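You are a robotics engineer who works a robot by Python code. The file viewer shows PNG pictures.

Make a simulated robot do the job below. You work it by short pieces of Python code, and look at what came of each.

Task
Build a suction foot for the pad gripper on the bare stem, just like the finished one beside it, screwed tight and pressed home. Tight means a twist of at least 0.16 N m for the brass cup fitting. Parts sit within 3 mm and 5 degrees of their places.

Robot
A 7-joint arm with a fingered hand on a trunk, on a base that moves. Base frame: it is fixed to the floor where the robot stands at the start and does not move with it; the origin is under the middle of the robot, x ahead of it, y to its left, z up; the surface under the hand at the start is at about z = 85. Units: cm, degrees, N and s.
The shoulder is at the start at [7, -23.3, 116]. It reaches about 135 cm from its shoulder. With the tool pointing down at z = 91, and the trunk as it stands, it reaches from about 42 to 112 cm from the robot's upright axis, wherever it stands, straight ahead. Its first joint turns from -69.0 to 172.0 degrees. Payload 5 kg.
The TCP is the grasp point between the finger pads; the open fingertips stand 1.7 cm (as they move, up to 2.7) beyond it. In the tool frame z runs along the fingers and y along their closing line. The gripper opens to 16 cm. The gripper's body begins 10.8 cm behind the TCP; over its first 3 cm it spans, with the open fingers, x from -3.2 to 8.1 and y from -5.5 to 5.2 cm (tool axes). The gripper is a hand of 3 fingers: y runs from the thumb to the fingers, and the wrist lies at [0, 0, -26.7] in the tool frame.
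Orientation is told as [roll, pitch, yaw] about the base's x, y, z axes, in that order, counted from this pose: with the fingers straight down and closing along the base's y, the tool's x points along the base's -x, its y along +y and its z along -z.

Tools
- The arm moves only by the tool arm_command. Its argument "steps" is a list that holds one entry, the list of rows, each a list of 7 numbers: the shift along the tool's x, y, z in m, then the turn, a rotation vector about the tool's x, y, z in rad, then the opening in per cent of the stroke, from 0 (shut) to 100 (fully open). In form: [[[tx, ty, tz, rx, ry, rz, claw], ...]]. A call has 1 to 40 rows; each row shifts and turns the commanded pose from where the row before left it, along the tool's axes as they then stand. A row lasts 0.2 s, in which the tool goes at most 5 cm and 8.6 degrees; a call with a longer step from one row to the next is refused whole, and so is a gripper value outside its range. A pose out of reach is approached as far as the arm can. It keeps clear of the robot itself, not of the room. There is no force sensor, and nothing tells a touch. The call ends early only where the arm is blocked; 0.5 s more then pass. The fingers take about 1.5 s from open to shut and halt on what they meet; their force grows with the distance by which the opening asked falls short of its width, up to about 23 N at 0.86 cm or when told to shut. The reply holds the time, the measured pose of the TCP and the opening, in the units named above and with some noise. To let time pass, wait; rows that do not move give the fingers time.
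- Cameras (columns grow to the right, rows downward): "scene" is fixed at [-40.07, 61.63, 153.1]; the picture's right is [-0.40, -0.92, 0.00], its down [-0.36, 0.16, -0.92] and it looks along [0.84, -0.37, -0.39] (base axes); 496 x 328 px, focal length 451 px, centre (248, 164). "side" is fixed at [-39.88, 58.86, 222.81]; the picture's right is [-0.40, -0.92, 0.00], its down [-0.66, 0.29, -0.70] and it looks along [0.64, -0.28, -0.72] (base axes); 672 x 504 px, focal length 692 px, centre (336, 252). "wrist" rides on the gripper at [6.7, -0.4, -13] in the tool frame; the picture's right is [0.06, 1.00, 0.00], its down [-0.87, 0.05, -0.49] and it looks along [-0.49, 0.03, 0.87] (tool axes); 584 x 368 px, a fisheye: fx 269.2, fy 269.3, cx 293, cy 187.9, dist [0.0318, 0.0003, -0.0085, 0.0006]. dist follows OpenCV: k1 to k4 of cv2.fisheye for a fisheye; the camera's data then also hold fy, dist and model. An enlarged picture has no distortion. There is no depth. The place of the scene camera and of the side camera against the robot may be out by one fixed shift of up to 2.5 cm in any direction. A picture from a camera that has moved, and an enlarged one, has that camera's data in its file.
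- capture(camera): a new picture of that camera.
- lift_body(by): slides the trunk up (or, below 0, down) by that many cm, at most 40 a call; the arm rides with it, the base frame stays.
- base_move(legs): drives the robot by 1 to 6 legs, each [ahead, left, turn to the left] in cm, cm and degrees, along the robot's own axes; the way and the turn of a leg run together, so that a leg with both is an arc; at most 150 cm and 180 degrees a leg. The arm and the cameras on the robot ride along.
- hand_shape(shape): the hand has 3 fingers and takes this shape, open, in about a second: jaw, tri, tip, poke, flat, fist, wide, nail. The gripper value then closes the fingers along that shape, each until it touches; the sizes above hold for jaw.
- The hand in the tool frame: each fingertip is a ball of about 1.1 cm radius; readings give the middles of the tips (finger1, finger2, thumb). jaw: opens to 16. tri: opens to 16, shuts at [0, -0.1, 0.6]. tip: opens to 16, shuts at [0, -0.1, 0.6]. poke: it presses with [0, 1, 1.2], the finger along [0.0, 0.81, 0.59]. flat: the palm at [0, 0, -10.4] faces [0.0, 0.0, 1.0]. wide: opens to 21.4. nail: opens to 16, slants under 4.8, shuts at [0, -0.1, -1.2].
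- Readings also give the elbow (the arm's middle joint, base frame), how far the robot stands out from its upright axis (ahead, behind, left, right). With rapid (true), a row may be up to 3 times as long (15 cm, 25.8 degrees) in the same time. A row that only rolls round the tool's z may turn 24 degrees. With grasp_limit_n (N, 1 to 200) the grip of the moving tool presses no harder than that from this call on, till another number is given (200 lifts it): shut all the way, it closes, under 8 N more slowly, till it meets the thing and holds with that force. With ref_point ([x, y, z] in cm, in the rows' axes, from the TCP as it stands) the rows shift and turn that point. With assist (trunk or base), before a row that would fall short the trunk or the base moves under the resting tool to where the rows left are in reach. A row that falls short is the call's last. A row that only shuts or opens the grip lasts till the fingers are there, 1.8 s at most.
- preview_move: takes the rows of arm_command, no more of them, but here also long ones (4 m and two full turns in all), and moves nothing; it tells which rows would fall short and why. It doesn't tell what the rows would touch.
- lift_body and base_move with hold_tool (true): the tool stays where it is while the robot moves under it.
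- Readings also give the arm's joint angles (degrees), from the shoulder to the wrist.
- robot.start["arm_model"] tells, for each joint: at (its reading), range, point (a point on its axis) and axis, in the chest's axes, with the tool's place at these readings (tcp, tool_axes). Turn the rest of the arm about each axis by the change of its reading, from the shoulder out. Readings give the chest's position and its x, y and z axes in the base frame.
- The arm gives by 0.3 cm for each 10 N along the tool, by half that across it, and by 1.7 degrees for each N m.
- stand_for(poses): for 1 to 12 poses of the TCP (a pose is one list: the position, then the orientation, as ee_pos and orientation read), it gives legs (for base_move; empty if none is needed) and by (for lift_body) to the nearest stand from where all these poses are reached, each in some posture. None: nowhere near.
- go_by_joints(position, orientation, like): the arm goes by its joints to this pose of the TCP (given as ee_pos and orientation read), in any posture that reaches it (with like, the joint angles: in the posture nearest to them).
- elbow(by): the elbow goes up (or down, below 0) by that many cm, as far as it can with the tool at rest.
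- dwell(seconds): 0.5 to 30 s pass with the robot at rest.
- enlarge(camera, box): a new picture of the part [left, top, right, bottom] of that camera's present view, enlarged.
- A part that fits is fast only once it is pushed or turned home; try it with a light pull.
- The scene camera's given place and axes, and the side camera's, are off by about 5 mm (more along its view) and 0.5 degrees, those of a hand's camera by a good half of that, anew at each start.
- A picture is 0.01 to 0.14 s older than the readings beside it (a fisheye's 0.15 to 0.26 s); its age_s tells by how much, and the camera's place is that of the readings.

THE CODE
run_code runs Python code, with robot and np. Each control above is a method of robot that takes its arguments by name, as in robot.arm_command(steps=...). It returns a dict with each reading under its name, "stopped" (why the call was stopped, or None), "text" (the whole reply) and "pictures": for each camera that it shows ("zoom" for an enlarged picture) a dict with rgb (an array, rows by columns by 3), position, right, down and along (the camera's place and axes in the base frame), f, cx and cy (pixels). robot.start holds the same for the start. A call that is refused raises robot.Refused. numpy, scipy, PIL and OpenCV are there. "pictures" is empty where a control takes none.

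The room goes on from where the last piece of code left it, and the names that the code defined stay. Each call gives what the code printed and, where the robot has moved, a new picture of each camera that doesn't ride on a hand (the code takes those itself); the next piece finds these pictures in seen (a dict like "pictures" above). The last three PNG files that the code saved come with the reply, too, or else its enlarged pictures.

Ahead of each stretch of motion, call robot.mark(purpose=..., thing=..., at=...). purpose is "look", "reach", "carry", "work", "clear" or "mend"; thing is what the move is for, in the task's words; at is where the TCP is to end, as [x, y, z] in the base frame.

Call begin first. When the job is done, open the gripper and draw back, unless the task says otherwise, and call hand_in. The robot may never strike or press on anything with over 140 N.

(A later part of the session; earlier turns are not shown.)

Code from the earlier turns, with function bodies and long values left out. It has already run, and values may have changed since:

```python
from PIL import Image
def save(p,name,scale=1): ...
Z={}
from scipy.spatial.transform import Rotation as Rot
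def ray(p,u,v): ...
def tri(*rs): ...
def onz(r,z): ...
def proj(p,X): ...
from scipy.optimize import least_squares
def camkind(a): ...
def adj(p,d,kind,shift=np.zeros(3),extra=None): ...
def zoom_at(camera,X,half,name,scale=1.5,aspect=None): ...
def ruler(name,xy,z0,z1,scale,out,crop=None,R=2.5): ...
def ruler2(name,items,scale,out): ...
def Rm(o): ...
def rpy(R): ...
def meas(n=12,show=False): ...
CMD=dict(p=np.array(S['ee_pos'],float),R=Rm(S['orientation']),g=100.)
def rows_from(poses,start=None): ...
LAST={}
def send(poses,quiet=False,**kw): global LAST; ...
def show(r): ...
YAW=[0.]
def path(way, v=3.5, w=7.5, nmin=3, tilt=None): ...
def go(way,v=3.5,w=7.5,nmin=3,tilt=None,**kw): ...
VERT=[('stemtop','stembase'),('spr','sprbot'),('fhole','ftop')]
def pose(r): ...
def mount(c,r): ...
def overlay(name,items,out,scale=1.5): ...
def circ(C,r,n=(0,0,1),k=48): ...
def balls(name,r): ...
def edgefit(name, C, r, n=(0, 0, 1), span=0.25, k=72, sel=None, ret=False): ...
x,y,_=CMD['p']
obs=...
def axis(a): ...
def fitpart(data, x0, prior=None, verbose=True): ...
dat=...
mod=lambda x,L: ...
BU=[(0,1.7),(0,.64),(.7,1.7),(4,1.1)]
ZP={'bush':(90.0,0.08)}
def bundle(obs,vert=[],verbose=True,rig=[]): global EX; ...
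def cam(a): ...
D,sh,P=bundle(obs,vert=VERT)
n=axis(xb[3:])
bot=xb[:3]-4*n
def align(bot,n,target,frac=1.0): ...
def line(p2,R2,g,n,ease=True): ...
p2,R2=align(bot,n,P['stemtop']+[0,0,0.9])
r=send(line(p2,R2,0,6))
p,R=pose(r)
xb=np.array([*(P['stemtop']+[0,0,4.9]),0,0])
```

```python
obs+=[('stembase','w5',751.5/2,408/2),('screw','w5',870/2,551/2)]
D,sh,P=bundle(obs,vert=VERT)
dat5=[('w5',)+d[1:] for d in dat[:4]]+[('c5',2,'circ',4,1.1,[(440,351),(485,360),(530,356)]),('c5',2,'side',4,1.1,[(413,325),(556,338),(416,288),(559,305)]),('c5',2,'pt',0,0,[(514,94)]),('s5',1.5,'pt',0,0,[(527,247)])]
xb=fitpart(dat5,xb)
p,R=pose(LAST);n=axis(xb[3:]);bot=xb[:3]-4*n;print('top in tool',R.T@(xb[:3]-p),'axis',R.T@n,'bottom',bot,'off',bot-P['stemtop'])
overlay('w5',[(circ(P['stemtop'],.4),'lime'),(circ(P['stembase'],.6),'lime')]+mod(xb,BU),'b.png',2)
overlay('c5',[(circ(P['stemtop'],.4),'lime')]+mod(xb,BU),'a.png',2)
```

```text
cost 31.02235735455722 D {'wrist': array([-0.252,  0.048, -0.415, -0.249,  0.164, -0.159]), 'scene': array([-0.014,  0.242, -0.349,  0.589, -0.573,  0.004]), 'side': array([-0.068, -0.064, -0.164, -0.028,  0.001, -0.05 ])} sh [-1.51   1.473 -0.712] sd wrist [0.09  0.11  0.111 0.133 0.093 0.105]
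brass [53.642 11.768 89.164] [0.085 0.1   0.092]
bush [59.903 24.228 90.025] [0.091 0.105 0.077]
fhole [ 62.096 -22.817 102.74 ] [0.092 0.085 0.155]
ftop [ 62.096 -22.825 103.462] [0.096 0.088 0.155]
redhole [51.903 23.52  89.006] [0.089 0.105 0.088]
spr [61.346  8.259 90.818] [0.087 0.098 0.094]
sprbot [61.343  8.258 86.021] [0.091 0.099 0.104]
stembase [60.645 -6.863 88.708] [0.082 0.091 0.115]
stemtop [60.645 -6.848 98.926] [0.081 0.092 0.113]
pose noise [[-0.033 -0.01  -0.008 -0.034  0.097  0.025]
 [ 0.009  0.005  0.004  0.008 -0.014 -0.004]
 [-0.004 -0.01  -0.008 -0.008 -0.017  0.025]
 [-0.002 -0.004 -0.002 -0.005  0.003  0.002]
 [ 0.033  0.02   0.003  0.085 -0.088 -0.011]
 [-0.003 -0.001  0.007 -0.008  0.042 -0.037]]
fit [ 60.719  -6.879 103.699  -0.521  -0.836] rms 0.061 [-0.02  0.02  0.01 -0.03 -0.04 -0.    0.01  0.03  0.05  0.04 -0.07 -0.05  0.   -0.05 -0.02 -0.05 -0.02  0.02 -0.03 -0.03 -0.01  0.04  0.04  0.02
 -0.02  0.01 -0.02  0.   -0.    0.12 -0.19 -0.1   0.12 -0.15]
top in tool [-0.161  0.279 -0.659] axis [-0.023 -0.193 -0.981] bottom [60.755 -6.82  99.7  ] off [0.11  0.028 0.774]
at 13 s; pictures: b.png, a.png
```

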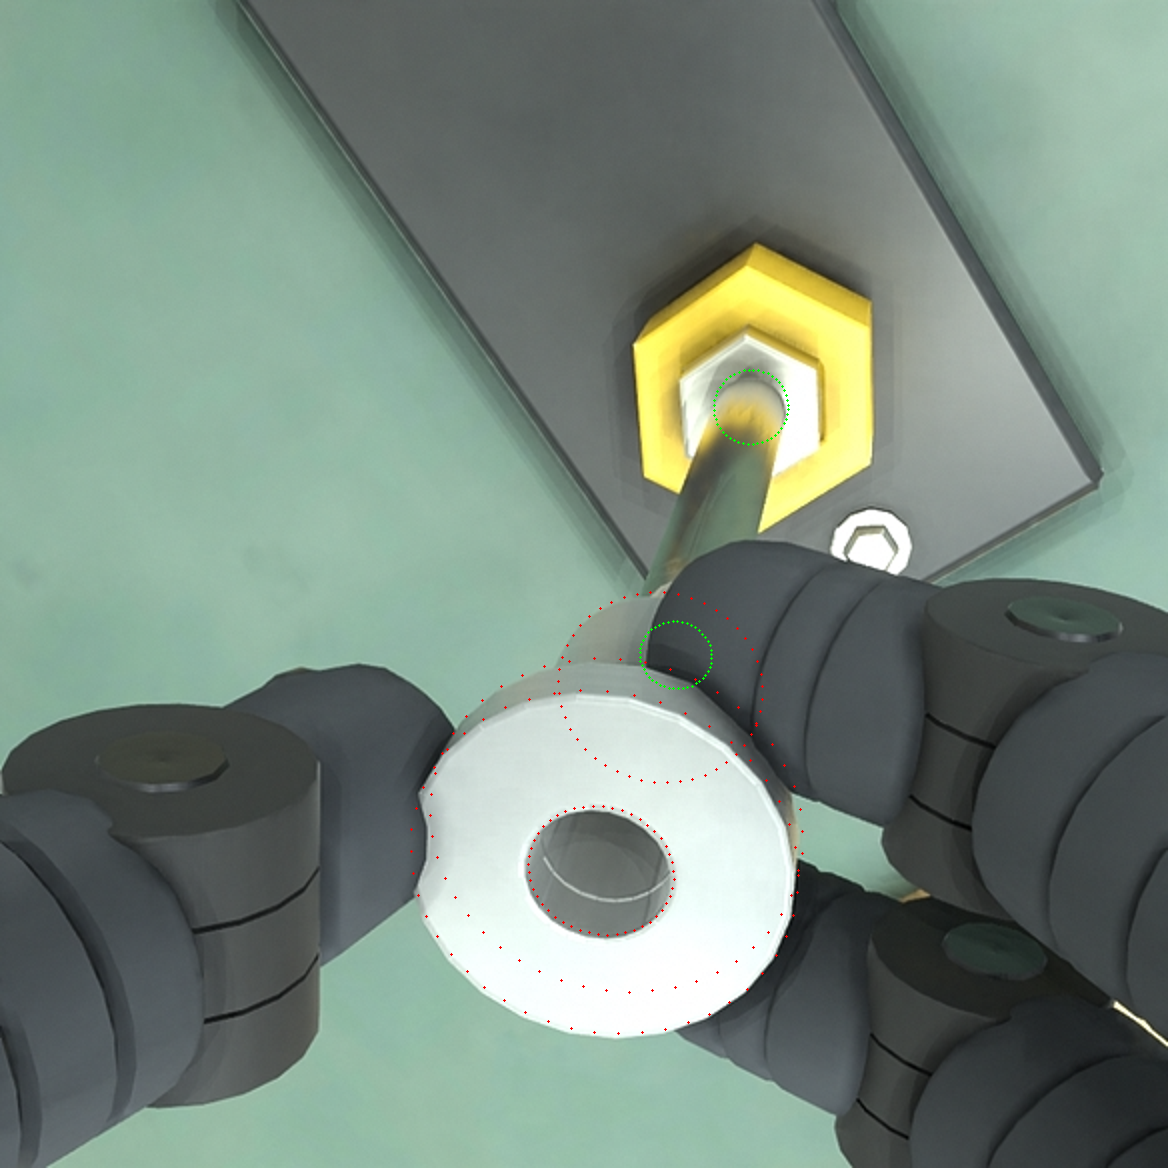

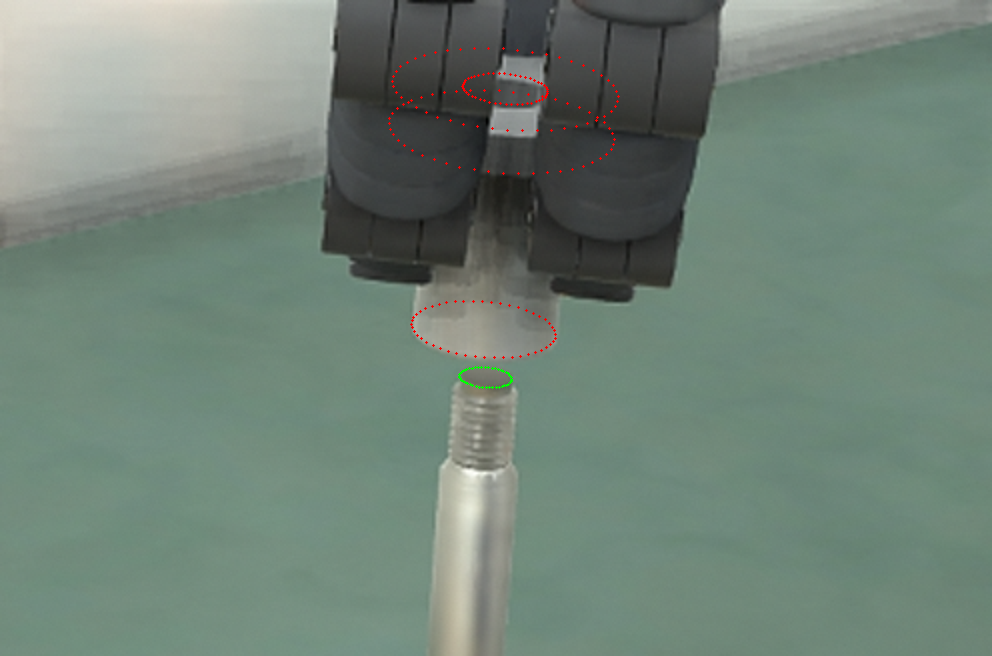

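```python
p0=CMD['p'].copy();Rc=CMD['R'].copy()
q=p0+[-0.11,-0.03,0]
r=send([(q+[0.03,0,-0.2],Rc,0)]+[(q+[0,0,-dz],Rc,0) for dz in (0.55,0.95,1.4,1.9,2.4,2.9)])
p,R=pose(r)
zoom_at('scene',p+[0,0,-3.5],26,'c6',2)
Z['w6']=robot.enlarge(camera='wrist',box=[215,60,385,230])['pictures']['zoom']
xb=np.array([*(P['stemtop']+[0,0,4.77-2.9]),0,0])
overlay('w6',[(circ(P['stemtop'],.4),'lime'),(circ(P['stembase'],.6),'lime')]+mod(xb,BU),'b.png',2)
```

```text
t 14.8 pos [60.83, -7.26, 100.19] ori [-11.1, -2.3, 55.2] w 1.85 | cmd [ 60.933  -7.396 100.102] [-11.25  -2.62  55.28] 
 tips [[1.45, 1.69, 0.49], [-1.48, 1.81, 0.6], [0.03, -2.0, 0.39]] q [141.1, 20.9, -124.6, 128.5, -57.9, 19.6, 45.3]
["joints allow a turn about the tool's z of: [130.0, -220.0]"]
at 15 s; pictures: scene, side, c6.png, b.png
```

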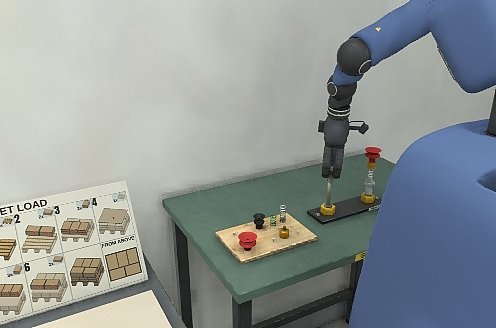

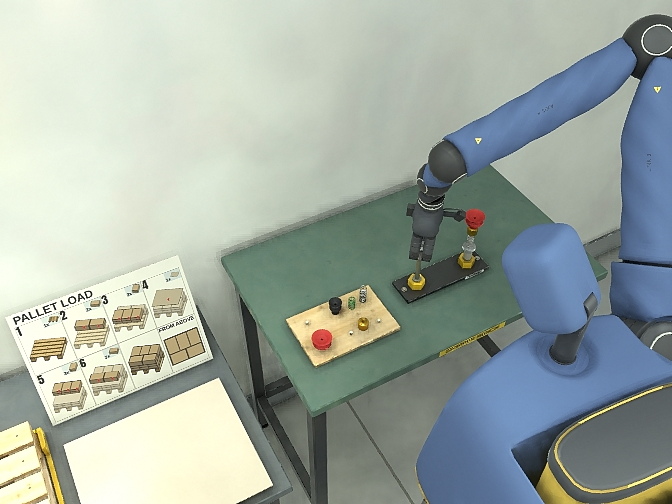

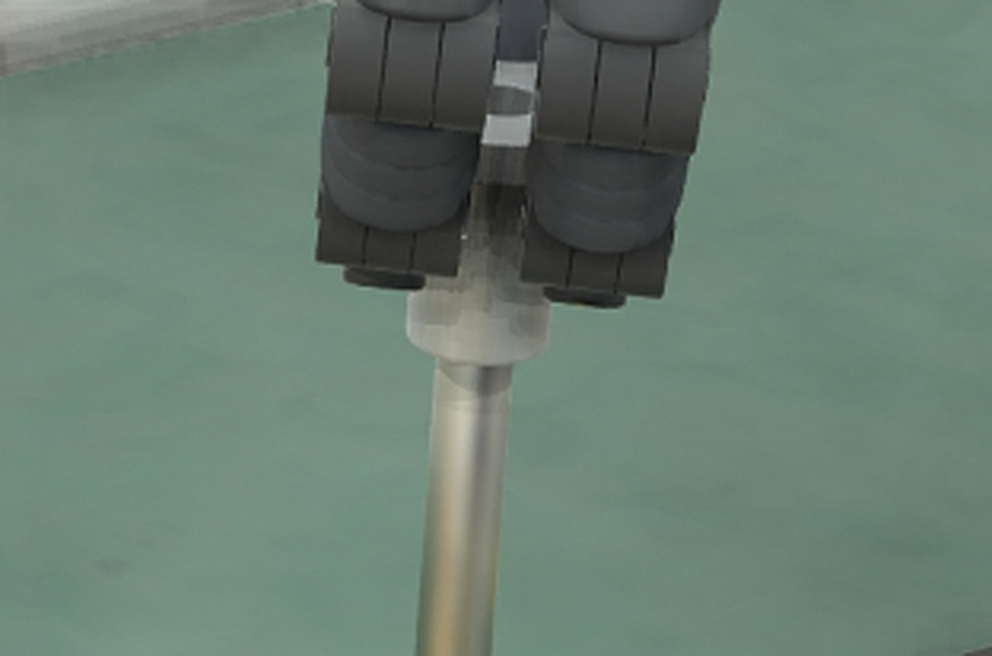

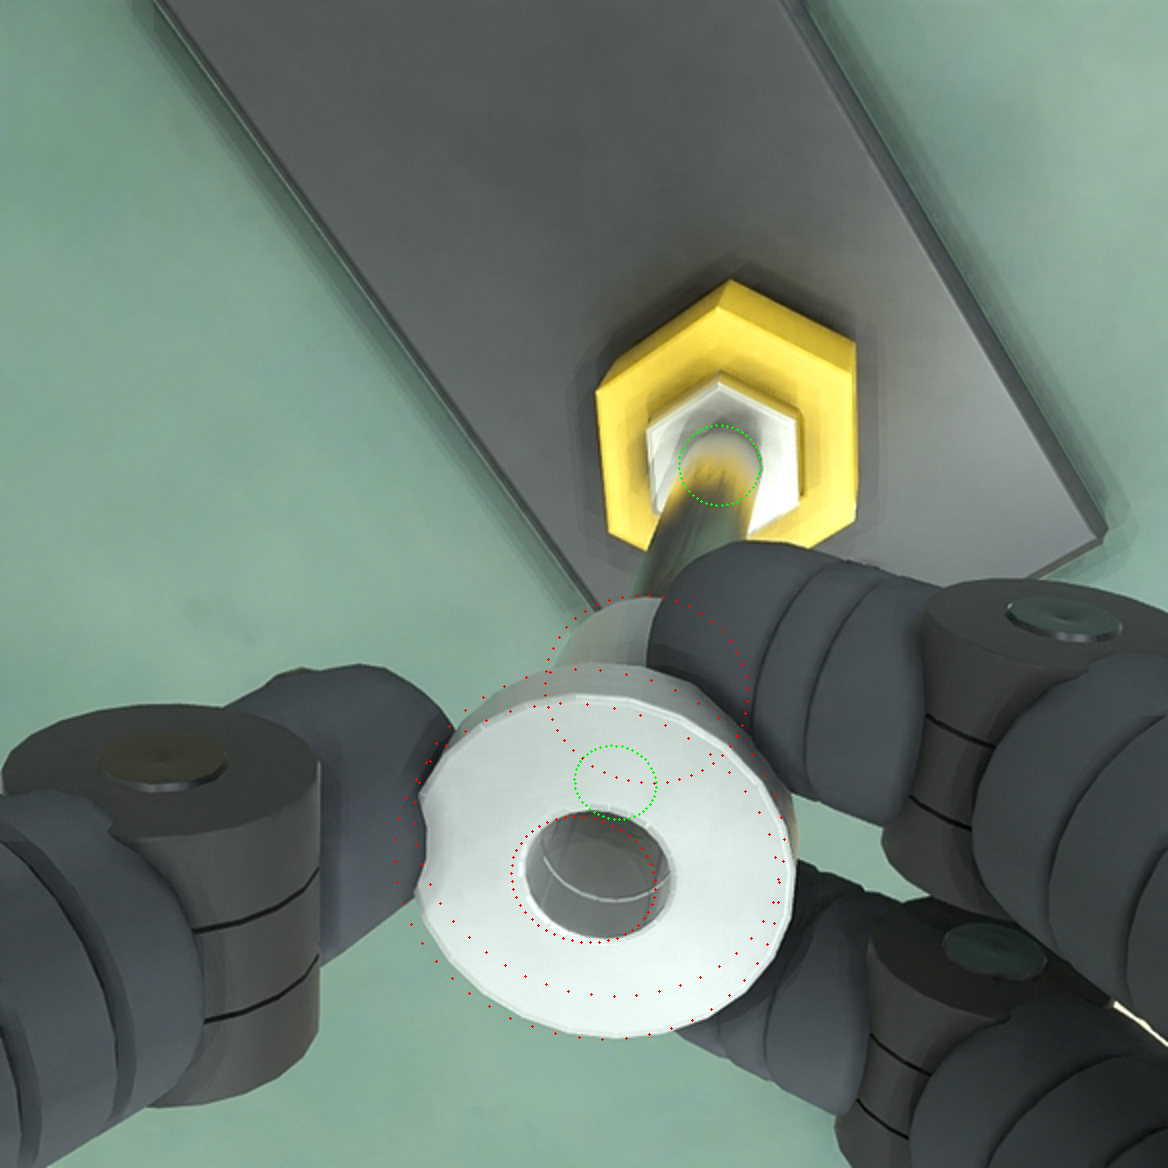

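```python
q=CMD['p']+[0.075,-0.02,0]
r=send([(q+[0,0,-dz],Rc,0) for dz in (0.4,1.1,2.1,3.3,4.5,5.7,6.7,7.4,7.85,8.05)])
p,R=pose(r)
zoom_at('scene',[60.65,-6.85,91.5],30,'c7',2)
Z['w7']=robot.enlarge(camera='wrist',box=[215,90,385,260])['pictures']['zoom']
xb=np.array([*(P['stembase']+[0,0,4]),0,0])
overlay('w7',[(circ(P['stemtop'],.4),'lime')]+mod(xb,BU),'b.png',2)
overlay('c7',mod(xb,BU),'a.png',2)
```

```text
t 17.3 pos [61.07, -7.39, 92.19] ori [-11.1, -2.3, 55.2] w 1.86 | cmd [61.008 -7.416 92.052] [-11.25  -2.62  55.28] 
 tips [[1.45, 1.69, 0.49], [-1.48, 1.81, 0.6], [0.03, -2.0, 0.39]] q [134.5, 19.0, -127.5, 129.7, -55.9, 11.0, 47.2]
["joints allow a turn about the tool's z of: [120.0, -220.0]"]
at 17 s; pictures: scene, side, c7.png, b.png, a.png
```

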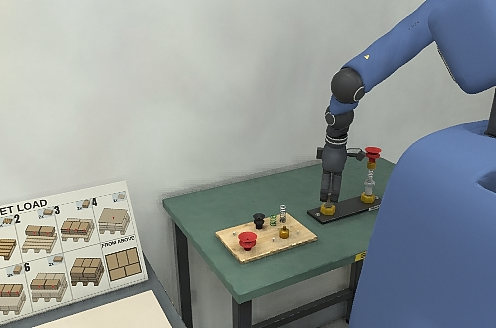

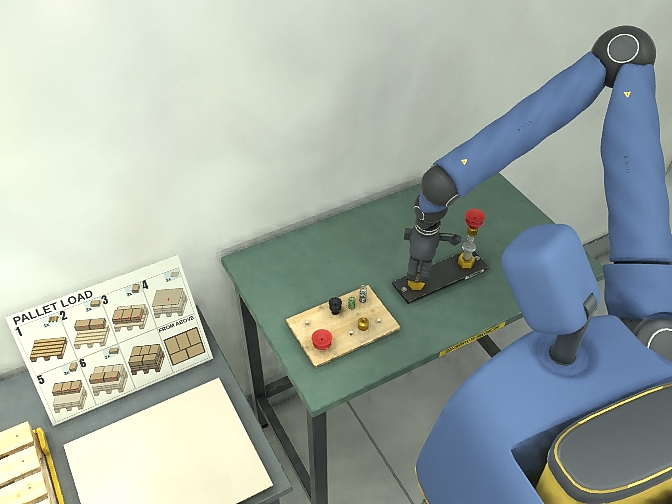

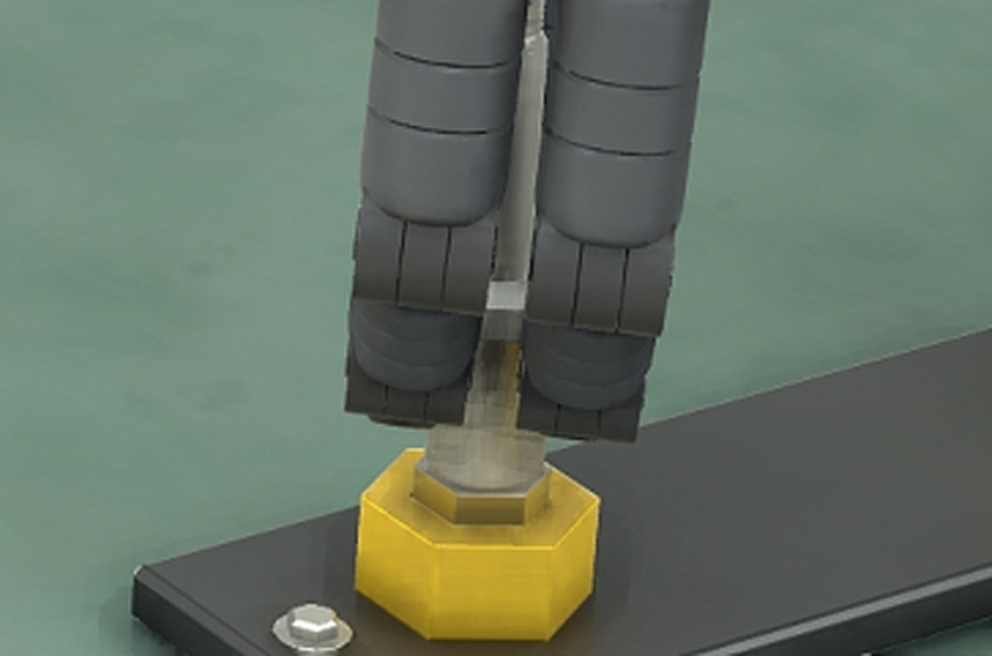

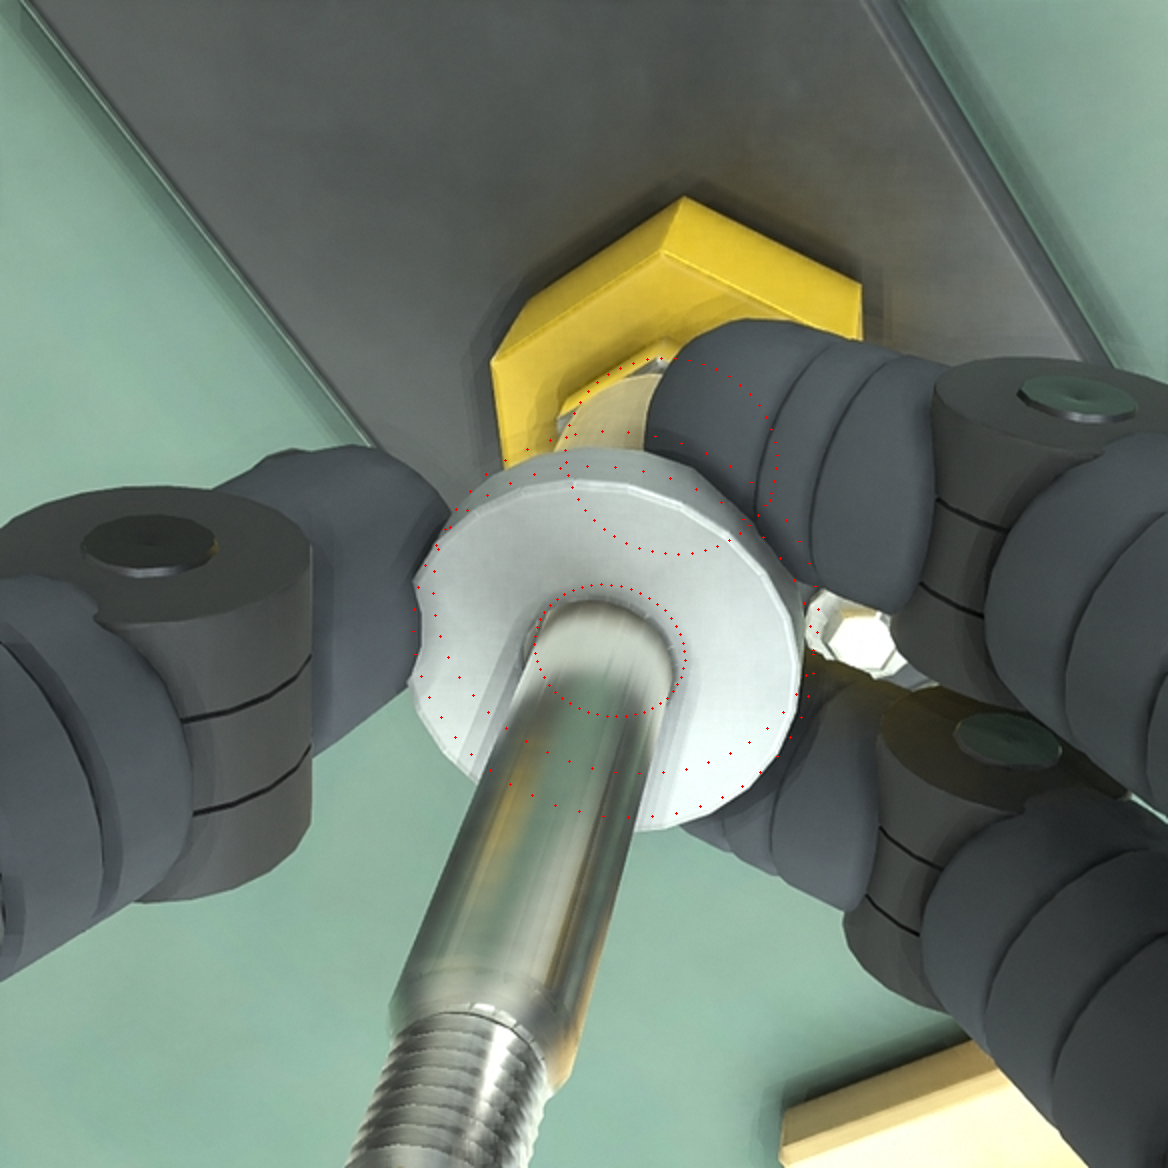

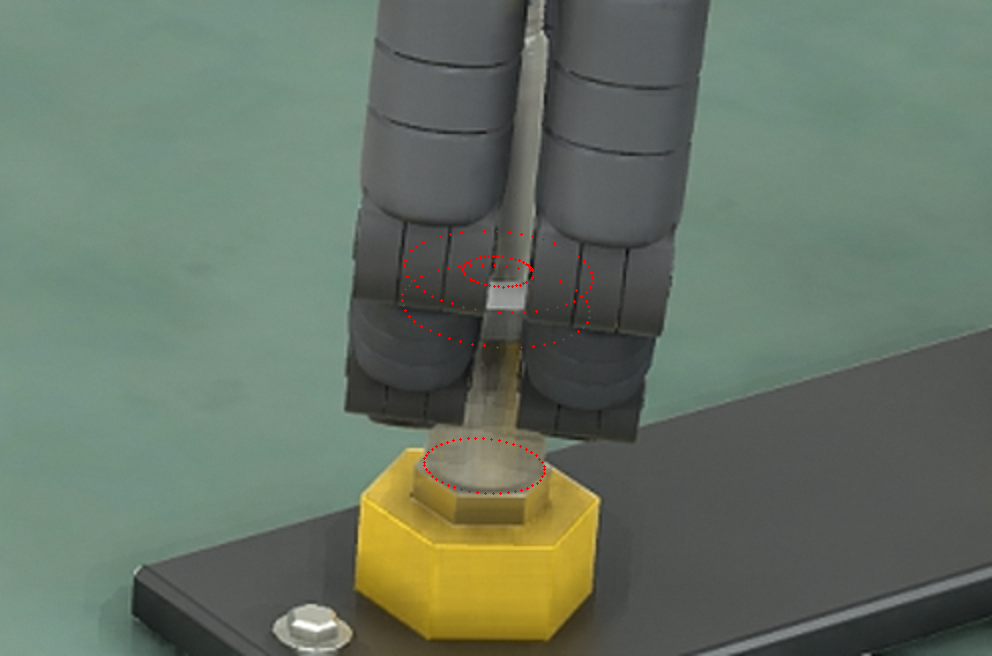

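```python
robot.mark(purpose='clear',thing='guide bushing',at=[61,-7.4,102])
r=robot.hand_shape(shape='tri');CMD['g']=100.;LAST=r;show(r)
robot.mark(purpose='reach',thing='silver spring',at=[61.6,8.35,90.2])
x,y,_=CMD['p']
r=go([([x,y,98],56,80),([x,-6.3,102.8],65,62),([61.3,2,102],92,38),([61.65,8.25,95.3],110,24)],v=3.2,tilt=[0,-0.2])
p,R=pose(r)
Z['w8']=robot.enlarge(camera='wrist',box=[195,60,395,260])['pictures']['zoom']
overlay('w8',[(circ(P['spr'],.86),'red'),(circ(P['sprbot'],.86),'red')]+balls('w8',LAST),'b.png',2)
zoom_at('scene',[61.3,8.3,92],30,'c8',2)
zoom_at('scene',[60.65,-6.85,93],36,'c8s',2)
```

```text
t 18.2 pos [61.09, -7.38, 92.2] ori [-11.1, -2.3, 55.2] w 14.98 | cmd [61.008 -7.416 92.052] [-11.25  -2.62  55.28] 
 tips [[1.49, 8.73, 0.74], [-1.5, 8.35, 0.8], [0.06, -8.71, 0.69]] q [134.5, 19.0, -127.5, 129.7, -55.9, 11.0, 47.2]
t 21.1 pos [61.66, 8.27, 95.24] ori [0.1, 0.0, 109.8] w 3.71 | cmd [61.65  8.25 95.3 ] [  0.   -0.2 110. ] 
 tips [[1.51, 3.04, 0.63], [-1.54, 3.02, 0.68], [-0.01, -3.15, 0.46]] q [133.7, 7.8, -123.1, 115.3, -48.8, 28.7, -4.5]
["joints allow a turn about the tool's z of: [180.0, -170.0]"]
at 21 s; pictures: scene, side, b.png, c8.png, c8s.png
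```

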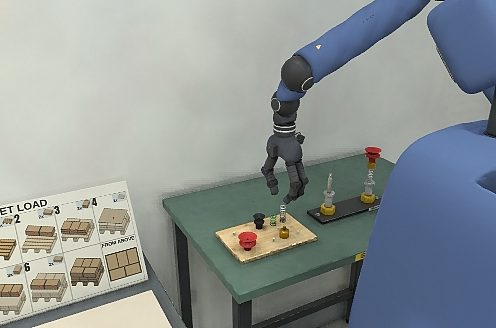

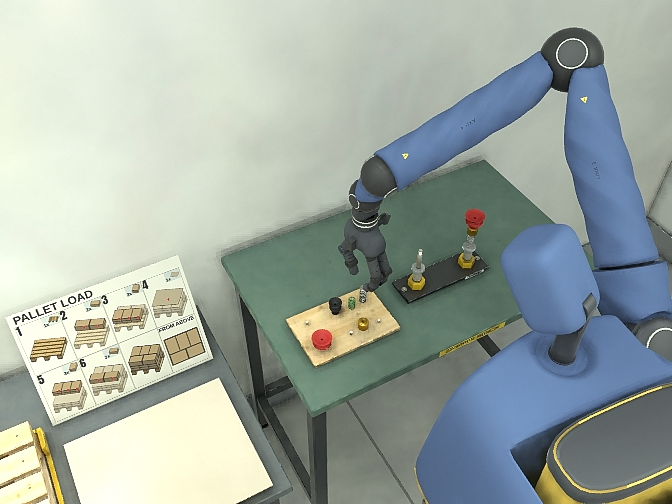

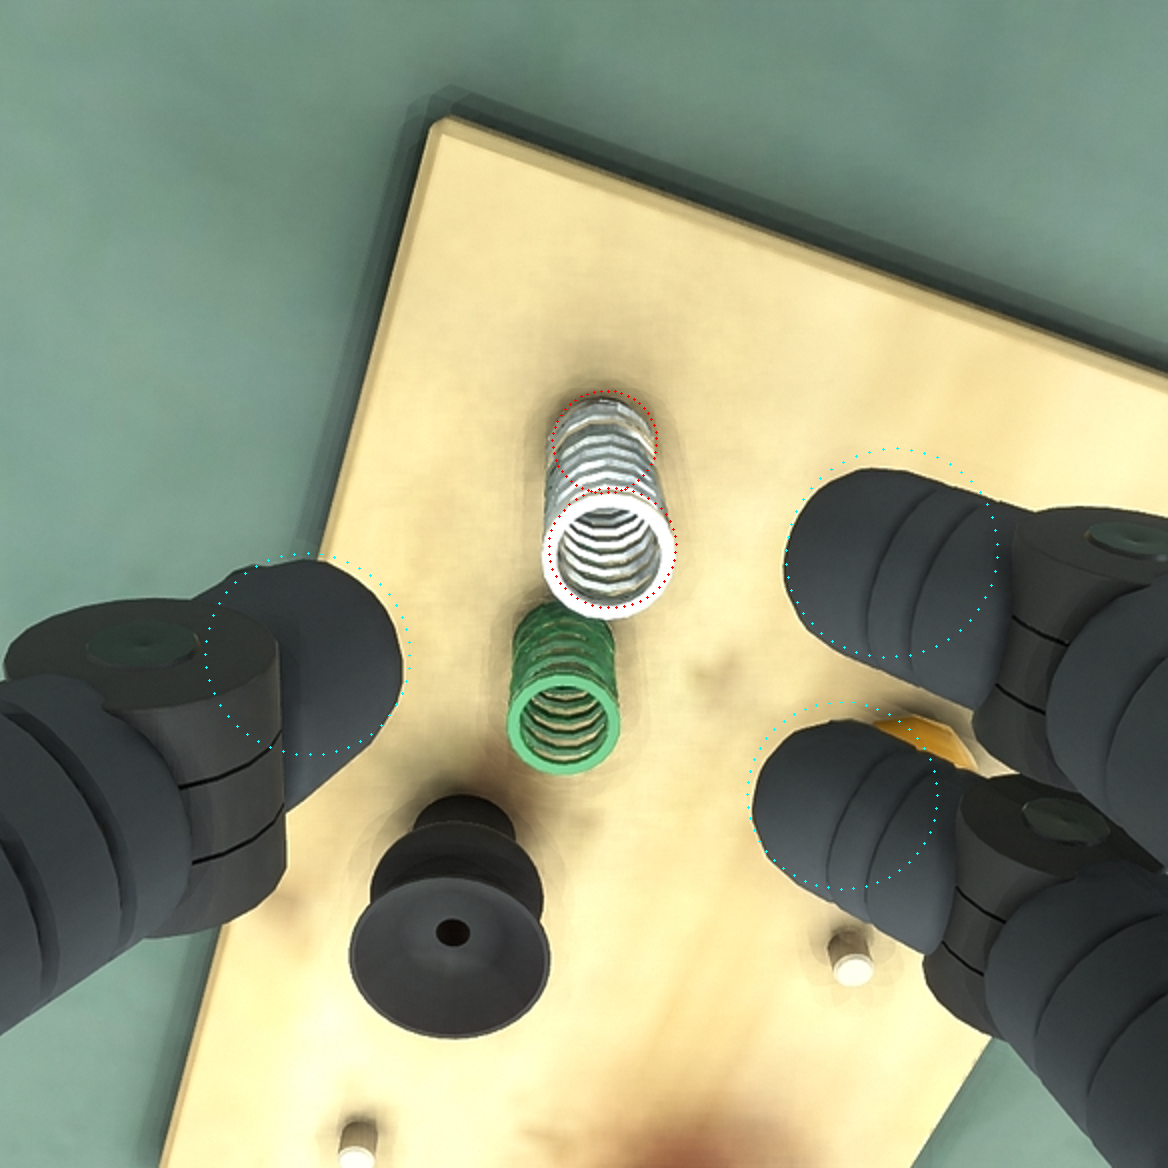

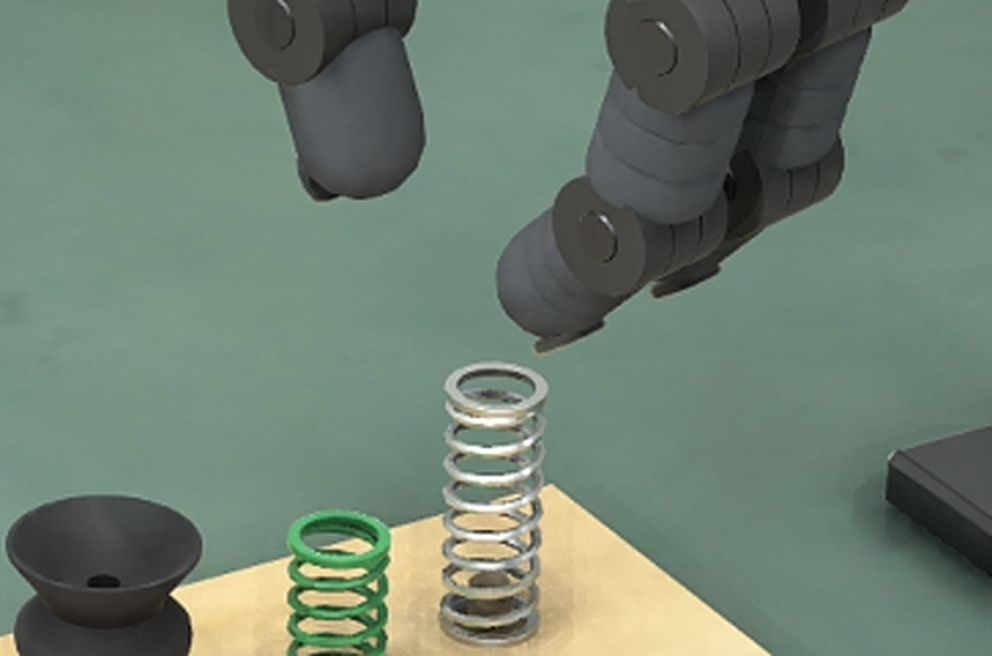

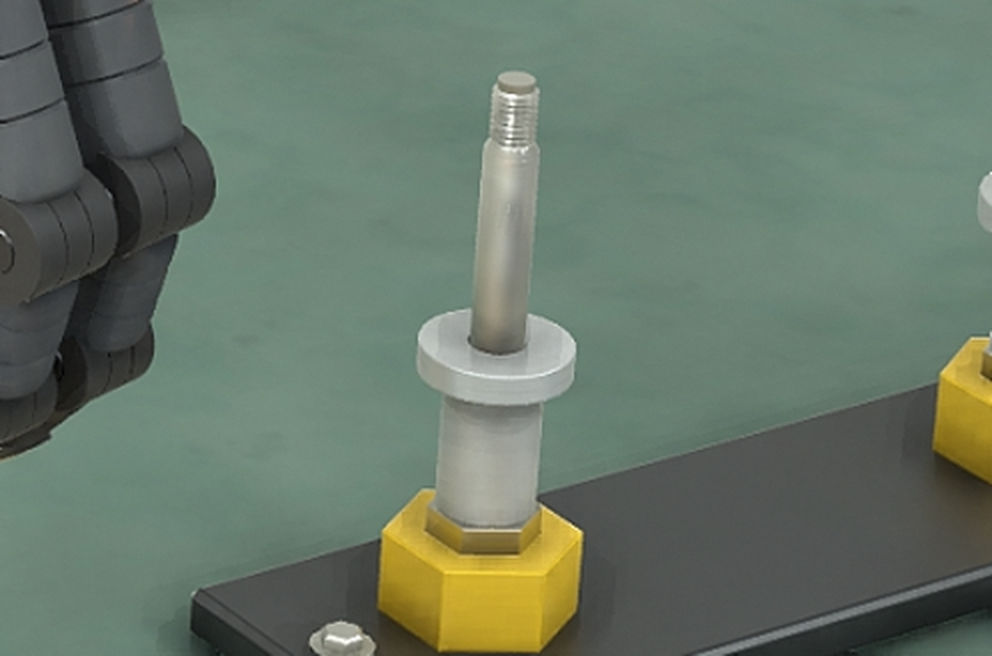

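```python
obs+=[('spr','w8',607/2,555/2),('green','w8',564/2,724/2),('blk','w8',453/2,933/2),('peg1','w8',854/2,969/2),('stembase','w6',723/2,469/2)]
obs=[o for o in obs if o[0]!='bcorner']
D,sh,P=bundle(obs,vert=VERT)
p,R=pose(LAST);off=p-CMD['p']
tgt=P['spr']-Rm([0,0,110])@[0,0.36,0];tgt[2]=P['spr'][2]-1.25+0.58
print(tgt,off)
r=go([(tgt-off,110,19)],v=2.2)
p,R=pose(r);print('spring in tool',R.T@(P['spr']-p))
Z['w9']=robot.enlarge(camera='wrist',box=[215,100,385,270])['pictures']['zoom']
overlay('w9',[(circ(P['spr'],.86),'red'),(circ(P['sprbot'],.86),'red')]+balls('w9',LAST),'b.png',2)
zoom_at('scene',[61.3,8.3,89.5],26,'c9',2);overlay('c9',balls('c9',LAST),'c9.png',2)
```

```text
cost 29.191789800143543 D {'wrist': array([-0.192,  0.079, -0.32 , -0.159,  0.235, -0.17 ]), 'scene': array([ 0.036,  0.156, -0.406,  0.335, -0.488,  0.042]), 'side': array([-0.148, -0.051,  0.057, -0.24 ,  0.103, -0.035])} sh [-0.876  1.485 -0.56 ] sd wrist [0.06  0.075 0.094 0.109 0.088 0.095]
brass [53.595 11.859 89.138] [0.055 0.056 0.089]
bush [59.839 24.287 90.018] [0.056 0.057 0.075]
fhole [ 62.111 -22.722 102.532] [0.064 0.051 0.15 ]
ftop [ 62.112 -22.728 103.254] [0.069 0.056 0.151]
redhole [51.858 23.583 89.018] [0.058 0.06  0.087]
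spr [61.292  8.347 90.754] [0.05  0.05  0.089]
sprbot [61.286  8.342 85.946] [0.057 0.054 0.098]
stembase [60.605 -6.754 88.589] [0.053 0.047 0.109]
stemtop [60.616 -6.736 98.803] [0.051 0.048 0.11 ]
pose noise [[ 0.006 -0.01  -0.001 -0.024 -0.014 -0.009]
 [-0.032  0.002 -0.005  0.001  0.094  0.03 ]
 [ 0.007  0.007  0.005  0.011 -0.01  -0.002]
 [-0.006 -0.008 -0.004 -0.007 -0.006  0.015]
 [-0.002 -0.003 -0.001 -0.005  0.002  0.002]
 [ 0.038  0.028  0.005  0.112 -0.107 -0.013]
 [-0.01  -0.006  0.006 -0.014  0.054 -0.041]
 [-0.001 -0.01  -0.007 -0.038 -0.011  0.023]]
[61.63   8.47  90.084] [ 0.01  0.02 -0.06]
t 22.3 pos [61.59, 8.59, 90.25] ori [0.1, 0.0, 109.8] w 3.22 | cmd [61.62   8.45  90.144] [  0.   -0.2 110. ] 
 tips [[1.58, 2.65, 0.61], [-1.5, 2.67, 0.56], [-0.01, -2.7, 0.46]] q [130.2, 6.3, -125.0, 115.7, -47.2, 24.2, -3.6]
["joints allow a turn about the tool's z of: [180.0, -170.0]"]
spring in tool [ 0.128  0.364 -0.504]
at 22 s; pictures: scene, side, b.png, c9.png
```

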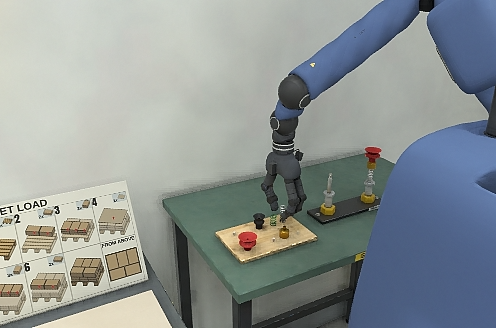

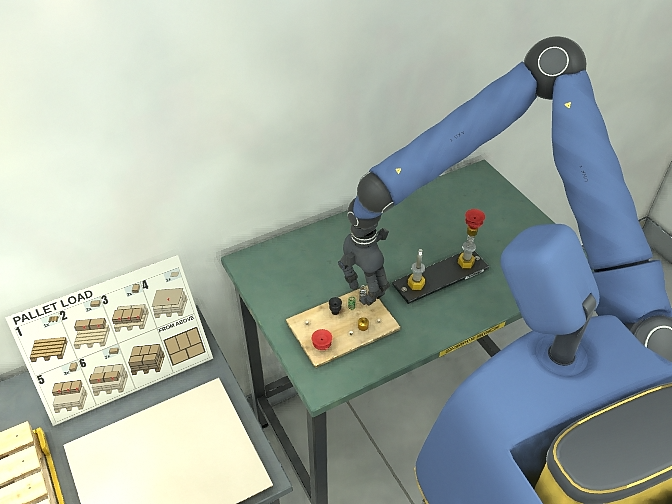

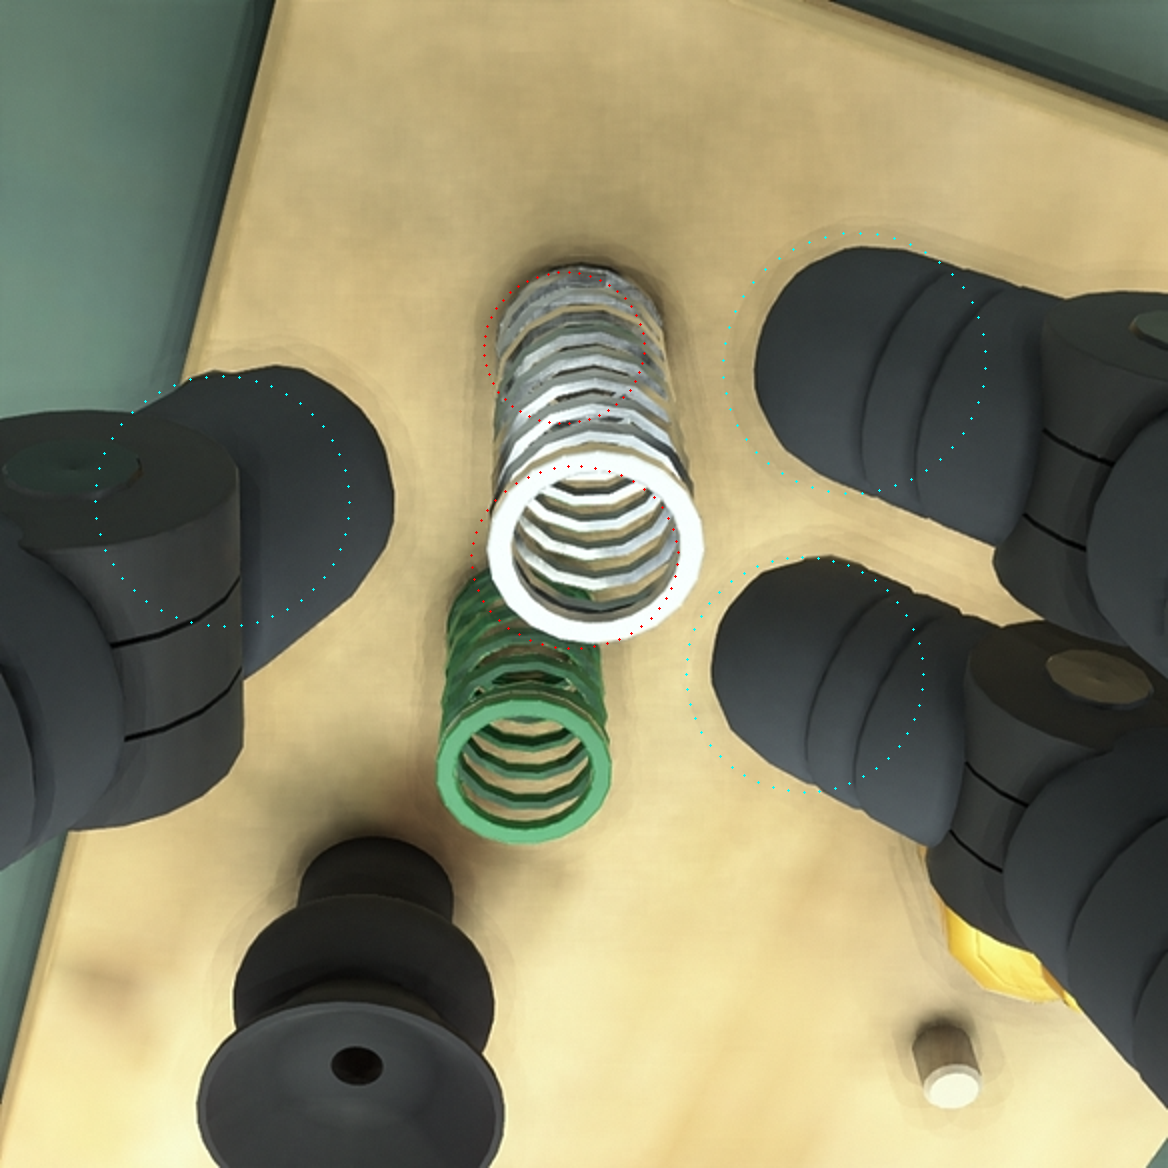

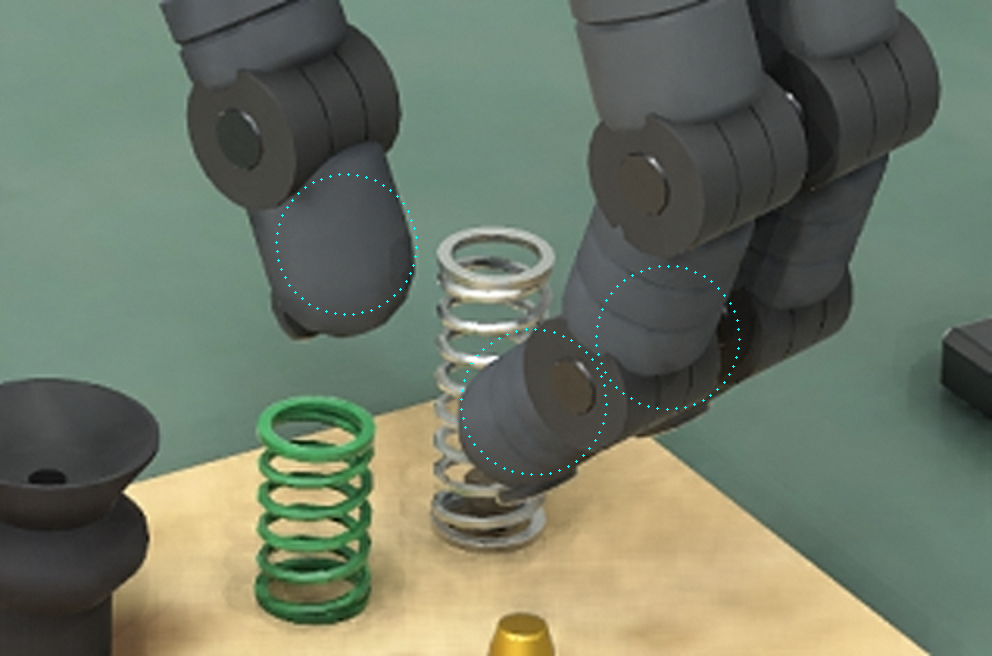

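```python
for k in ['w2','w3','w4','w5','w6','w7','w8','w9']:
    print(k,Z[k]['f'],Z[k]['cx'],Z[k]['cy'],Z[k]['position'],Z[k]['age_s'])
print(mount(Z['w9'],LAST))
print(EX.get(tuple(np.round(Z['w9']['position'],2))))
Z['w9f']=robot.capture(camera='wrist')['pictures']['wrist'];print(mount(Z['w9f'],LAST))
Z['w9b']=robot.enlarge(camera='wrist',box=[195,60,395,260])['pictures']['zoom'];print(mount(Z['w9b'],LAST),Z['w9b']['f'],Z['w9b']['cx'],Z['w9b']['cy'])
it=[(circ(P['spr'],.86),'red'),(circ(P['sprbot'],.86),'red')]+balls('w9',LAST)
overlay('w9b',it,'b.png',2)
overlay('w9f',it,'a.png',5);Image.open('a.png').crop((1000,500,2000,1400)).save('a.png')
```

```text
w2 724.1 269.5 300.8 [ 56.34  18.54 103.17] 0.227
w3 724.1 269.5 300.8 [ 56.61  18.17 102.78] 0.218
w4 831.8 266.2 444.5 [ 57.07 -12.57 117.59] 0.215
w5 831.8 266.2 444.5 [ 55.31 -12.   115.59] 0.239
w6 831.8 266.2 444.5 [ 54.96 -12.02 112.68] 0.229
w7 859.4 266.1 338.7 [ 55.22 -11.97 104.61] 0.223
w8 698.0 285.4 378.8 [ 64.35   2.19 108.24] 0.225
w9 864.2 266.2 302.6 [ 64.18   2.31 103.15] 0.227
(array([  6.786,  -0.287, -12.901]), array([[ 0.063, -0.87 , -0.49 ],
       [ 0.998,  0.055,  0.031],
       [-0.   , -0.491,  0.871]]))
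None
(array([  6.786,  -0.287, -12.901]), array([[ 0.063, -0.87 , -0.49 ],
       [ 0.998,  0.055,  0.031],
       [-0.   , -0.491,  0.871]]))
(array([  6.786,  -0.287, -12.901]), array([[ 0.063, -0.87 , -0.49 ],
       [ 0.998,  0.055,  0.031],
       [-0.   , -0.491,  0.871]])) 698.0 285.4 378.8
at 22 s; pictures: b.png, a.png
```

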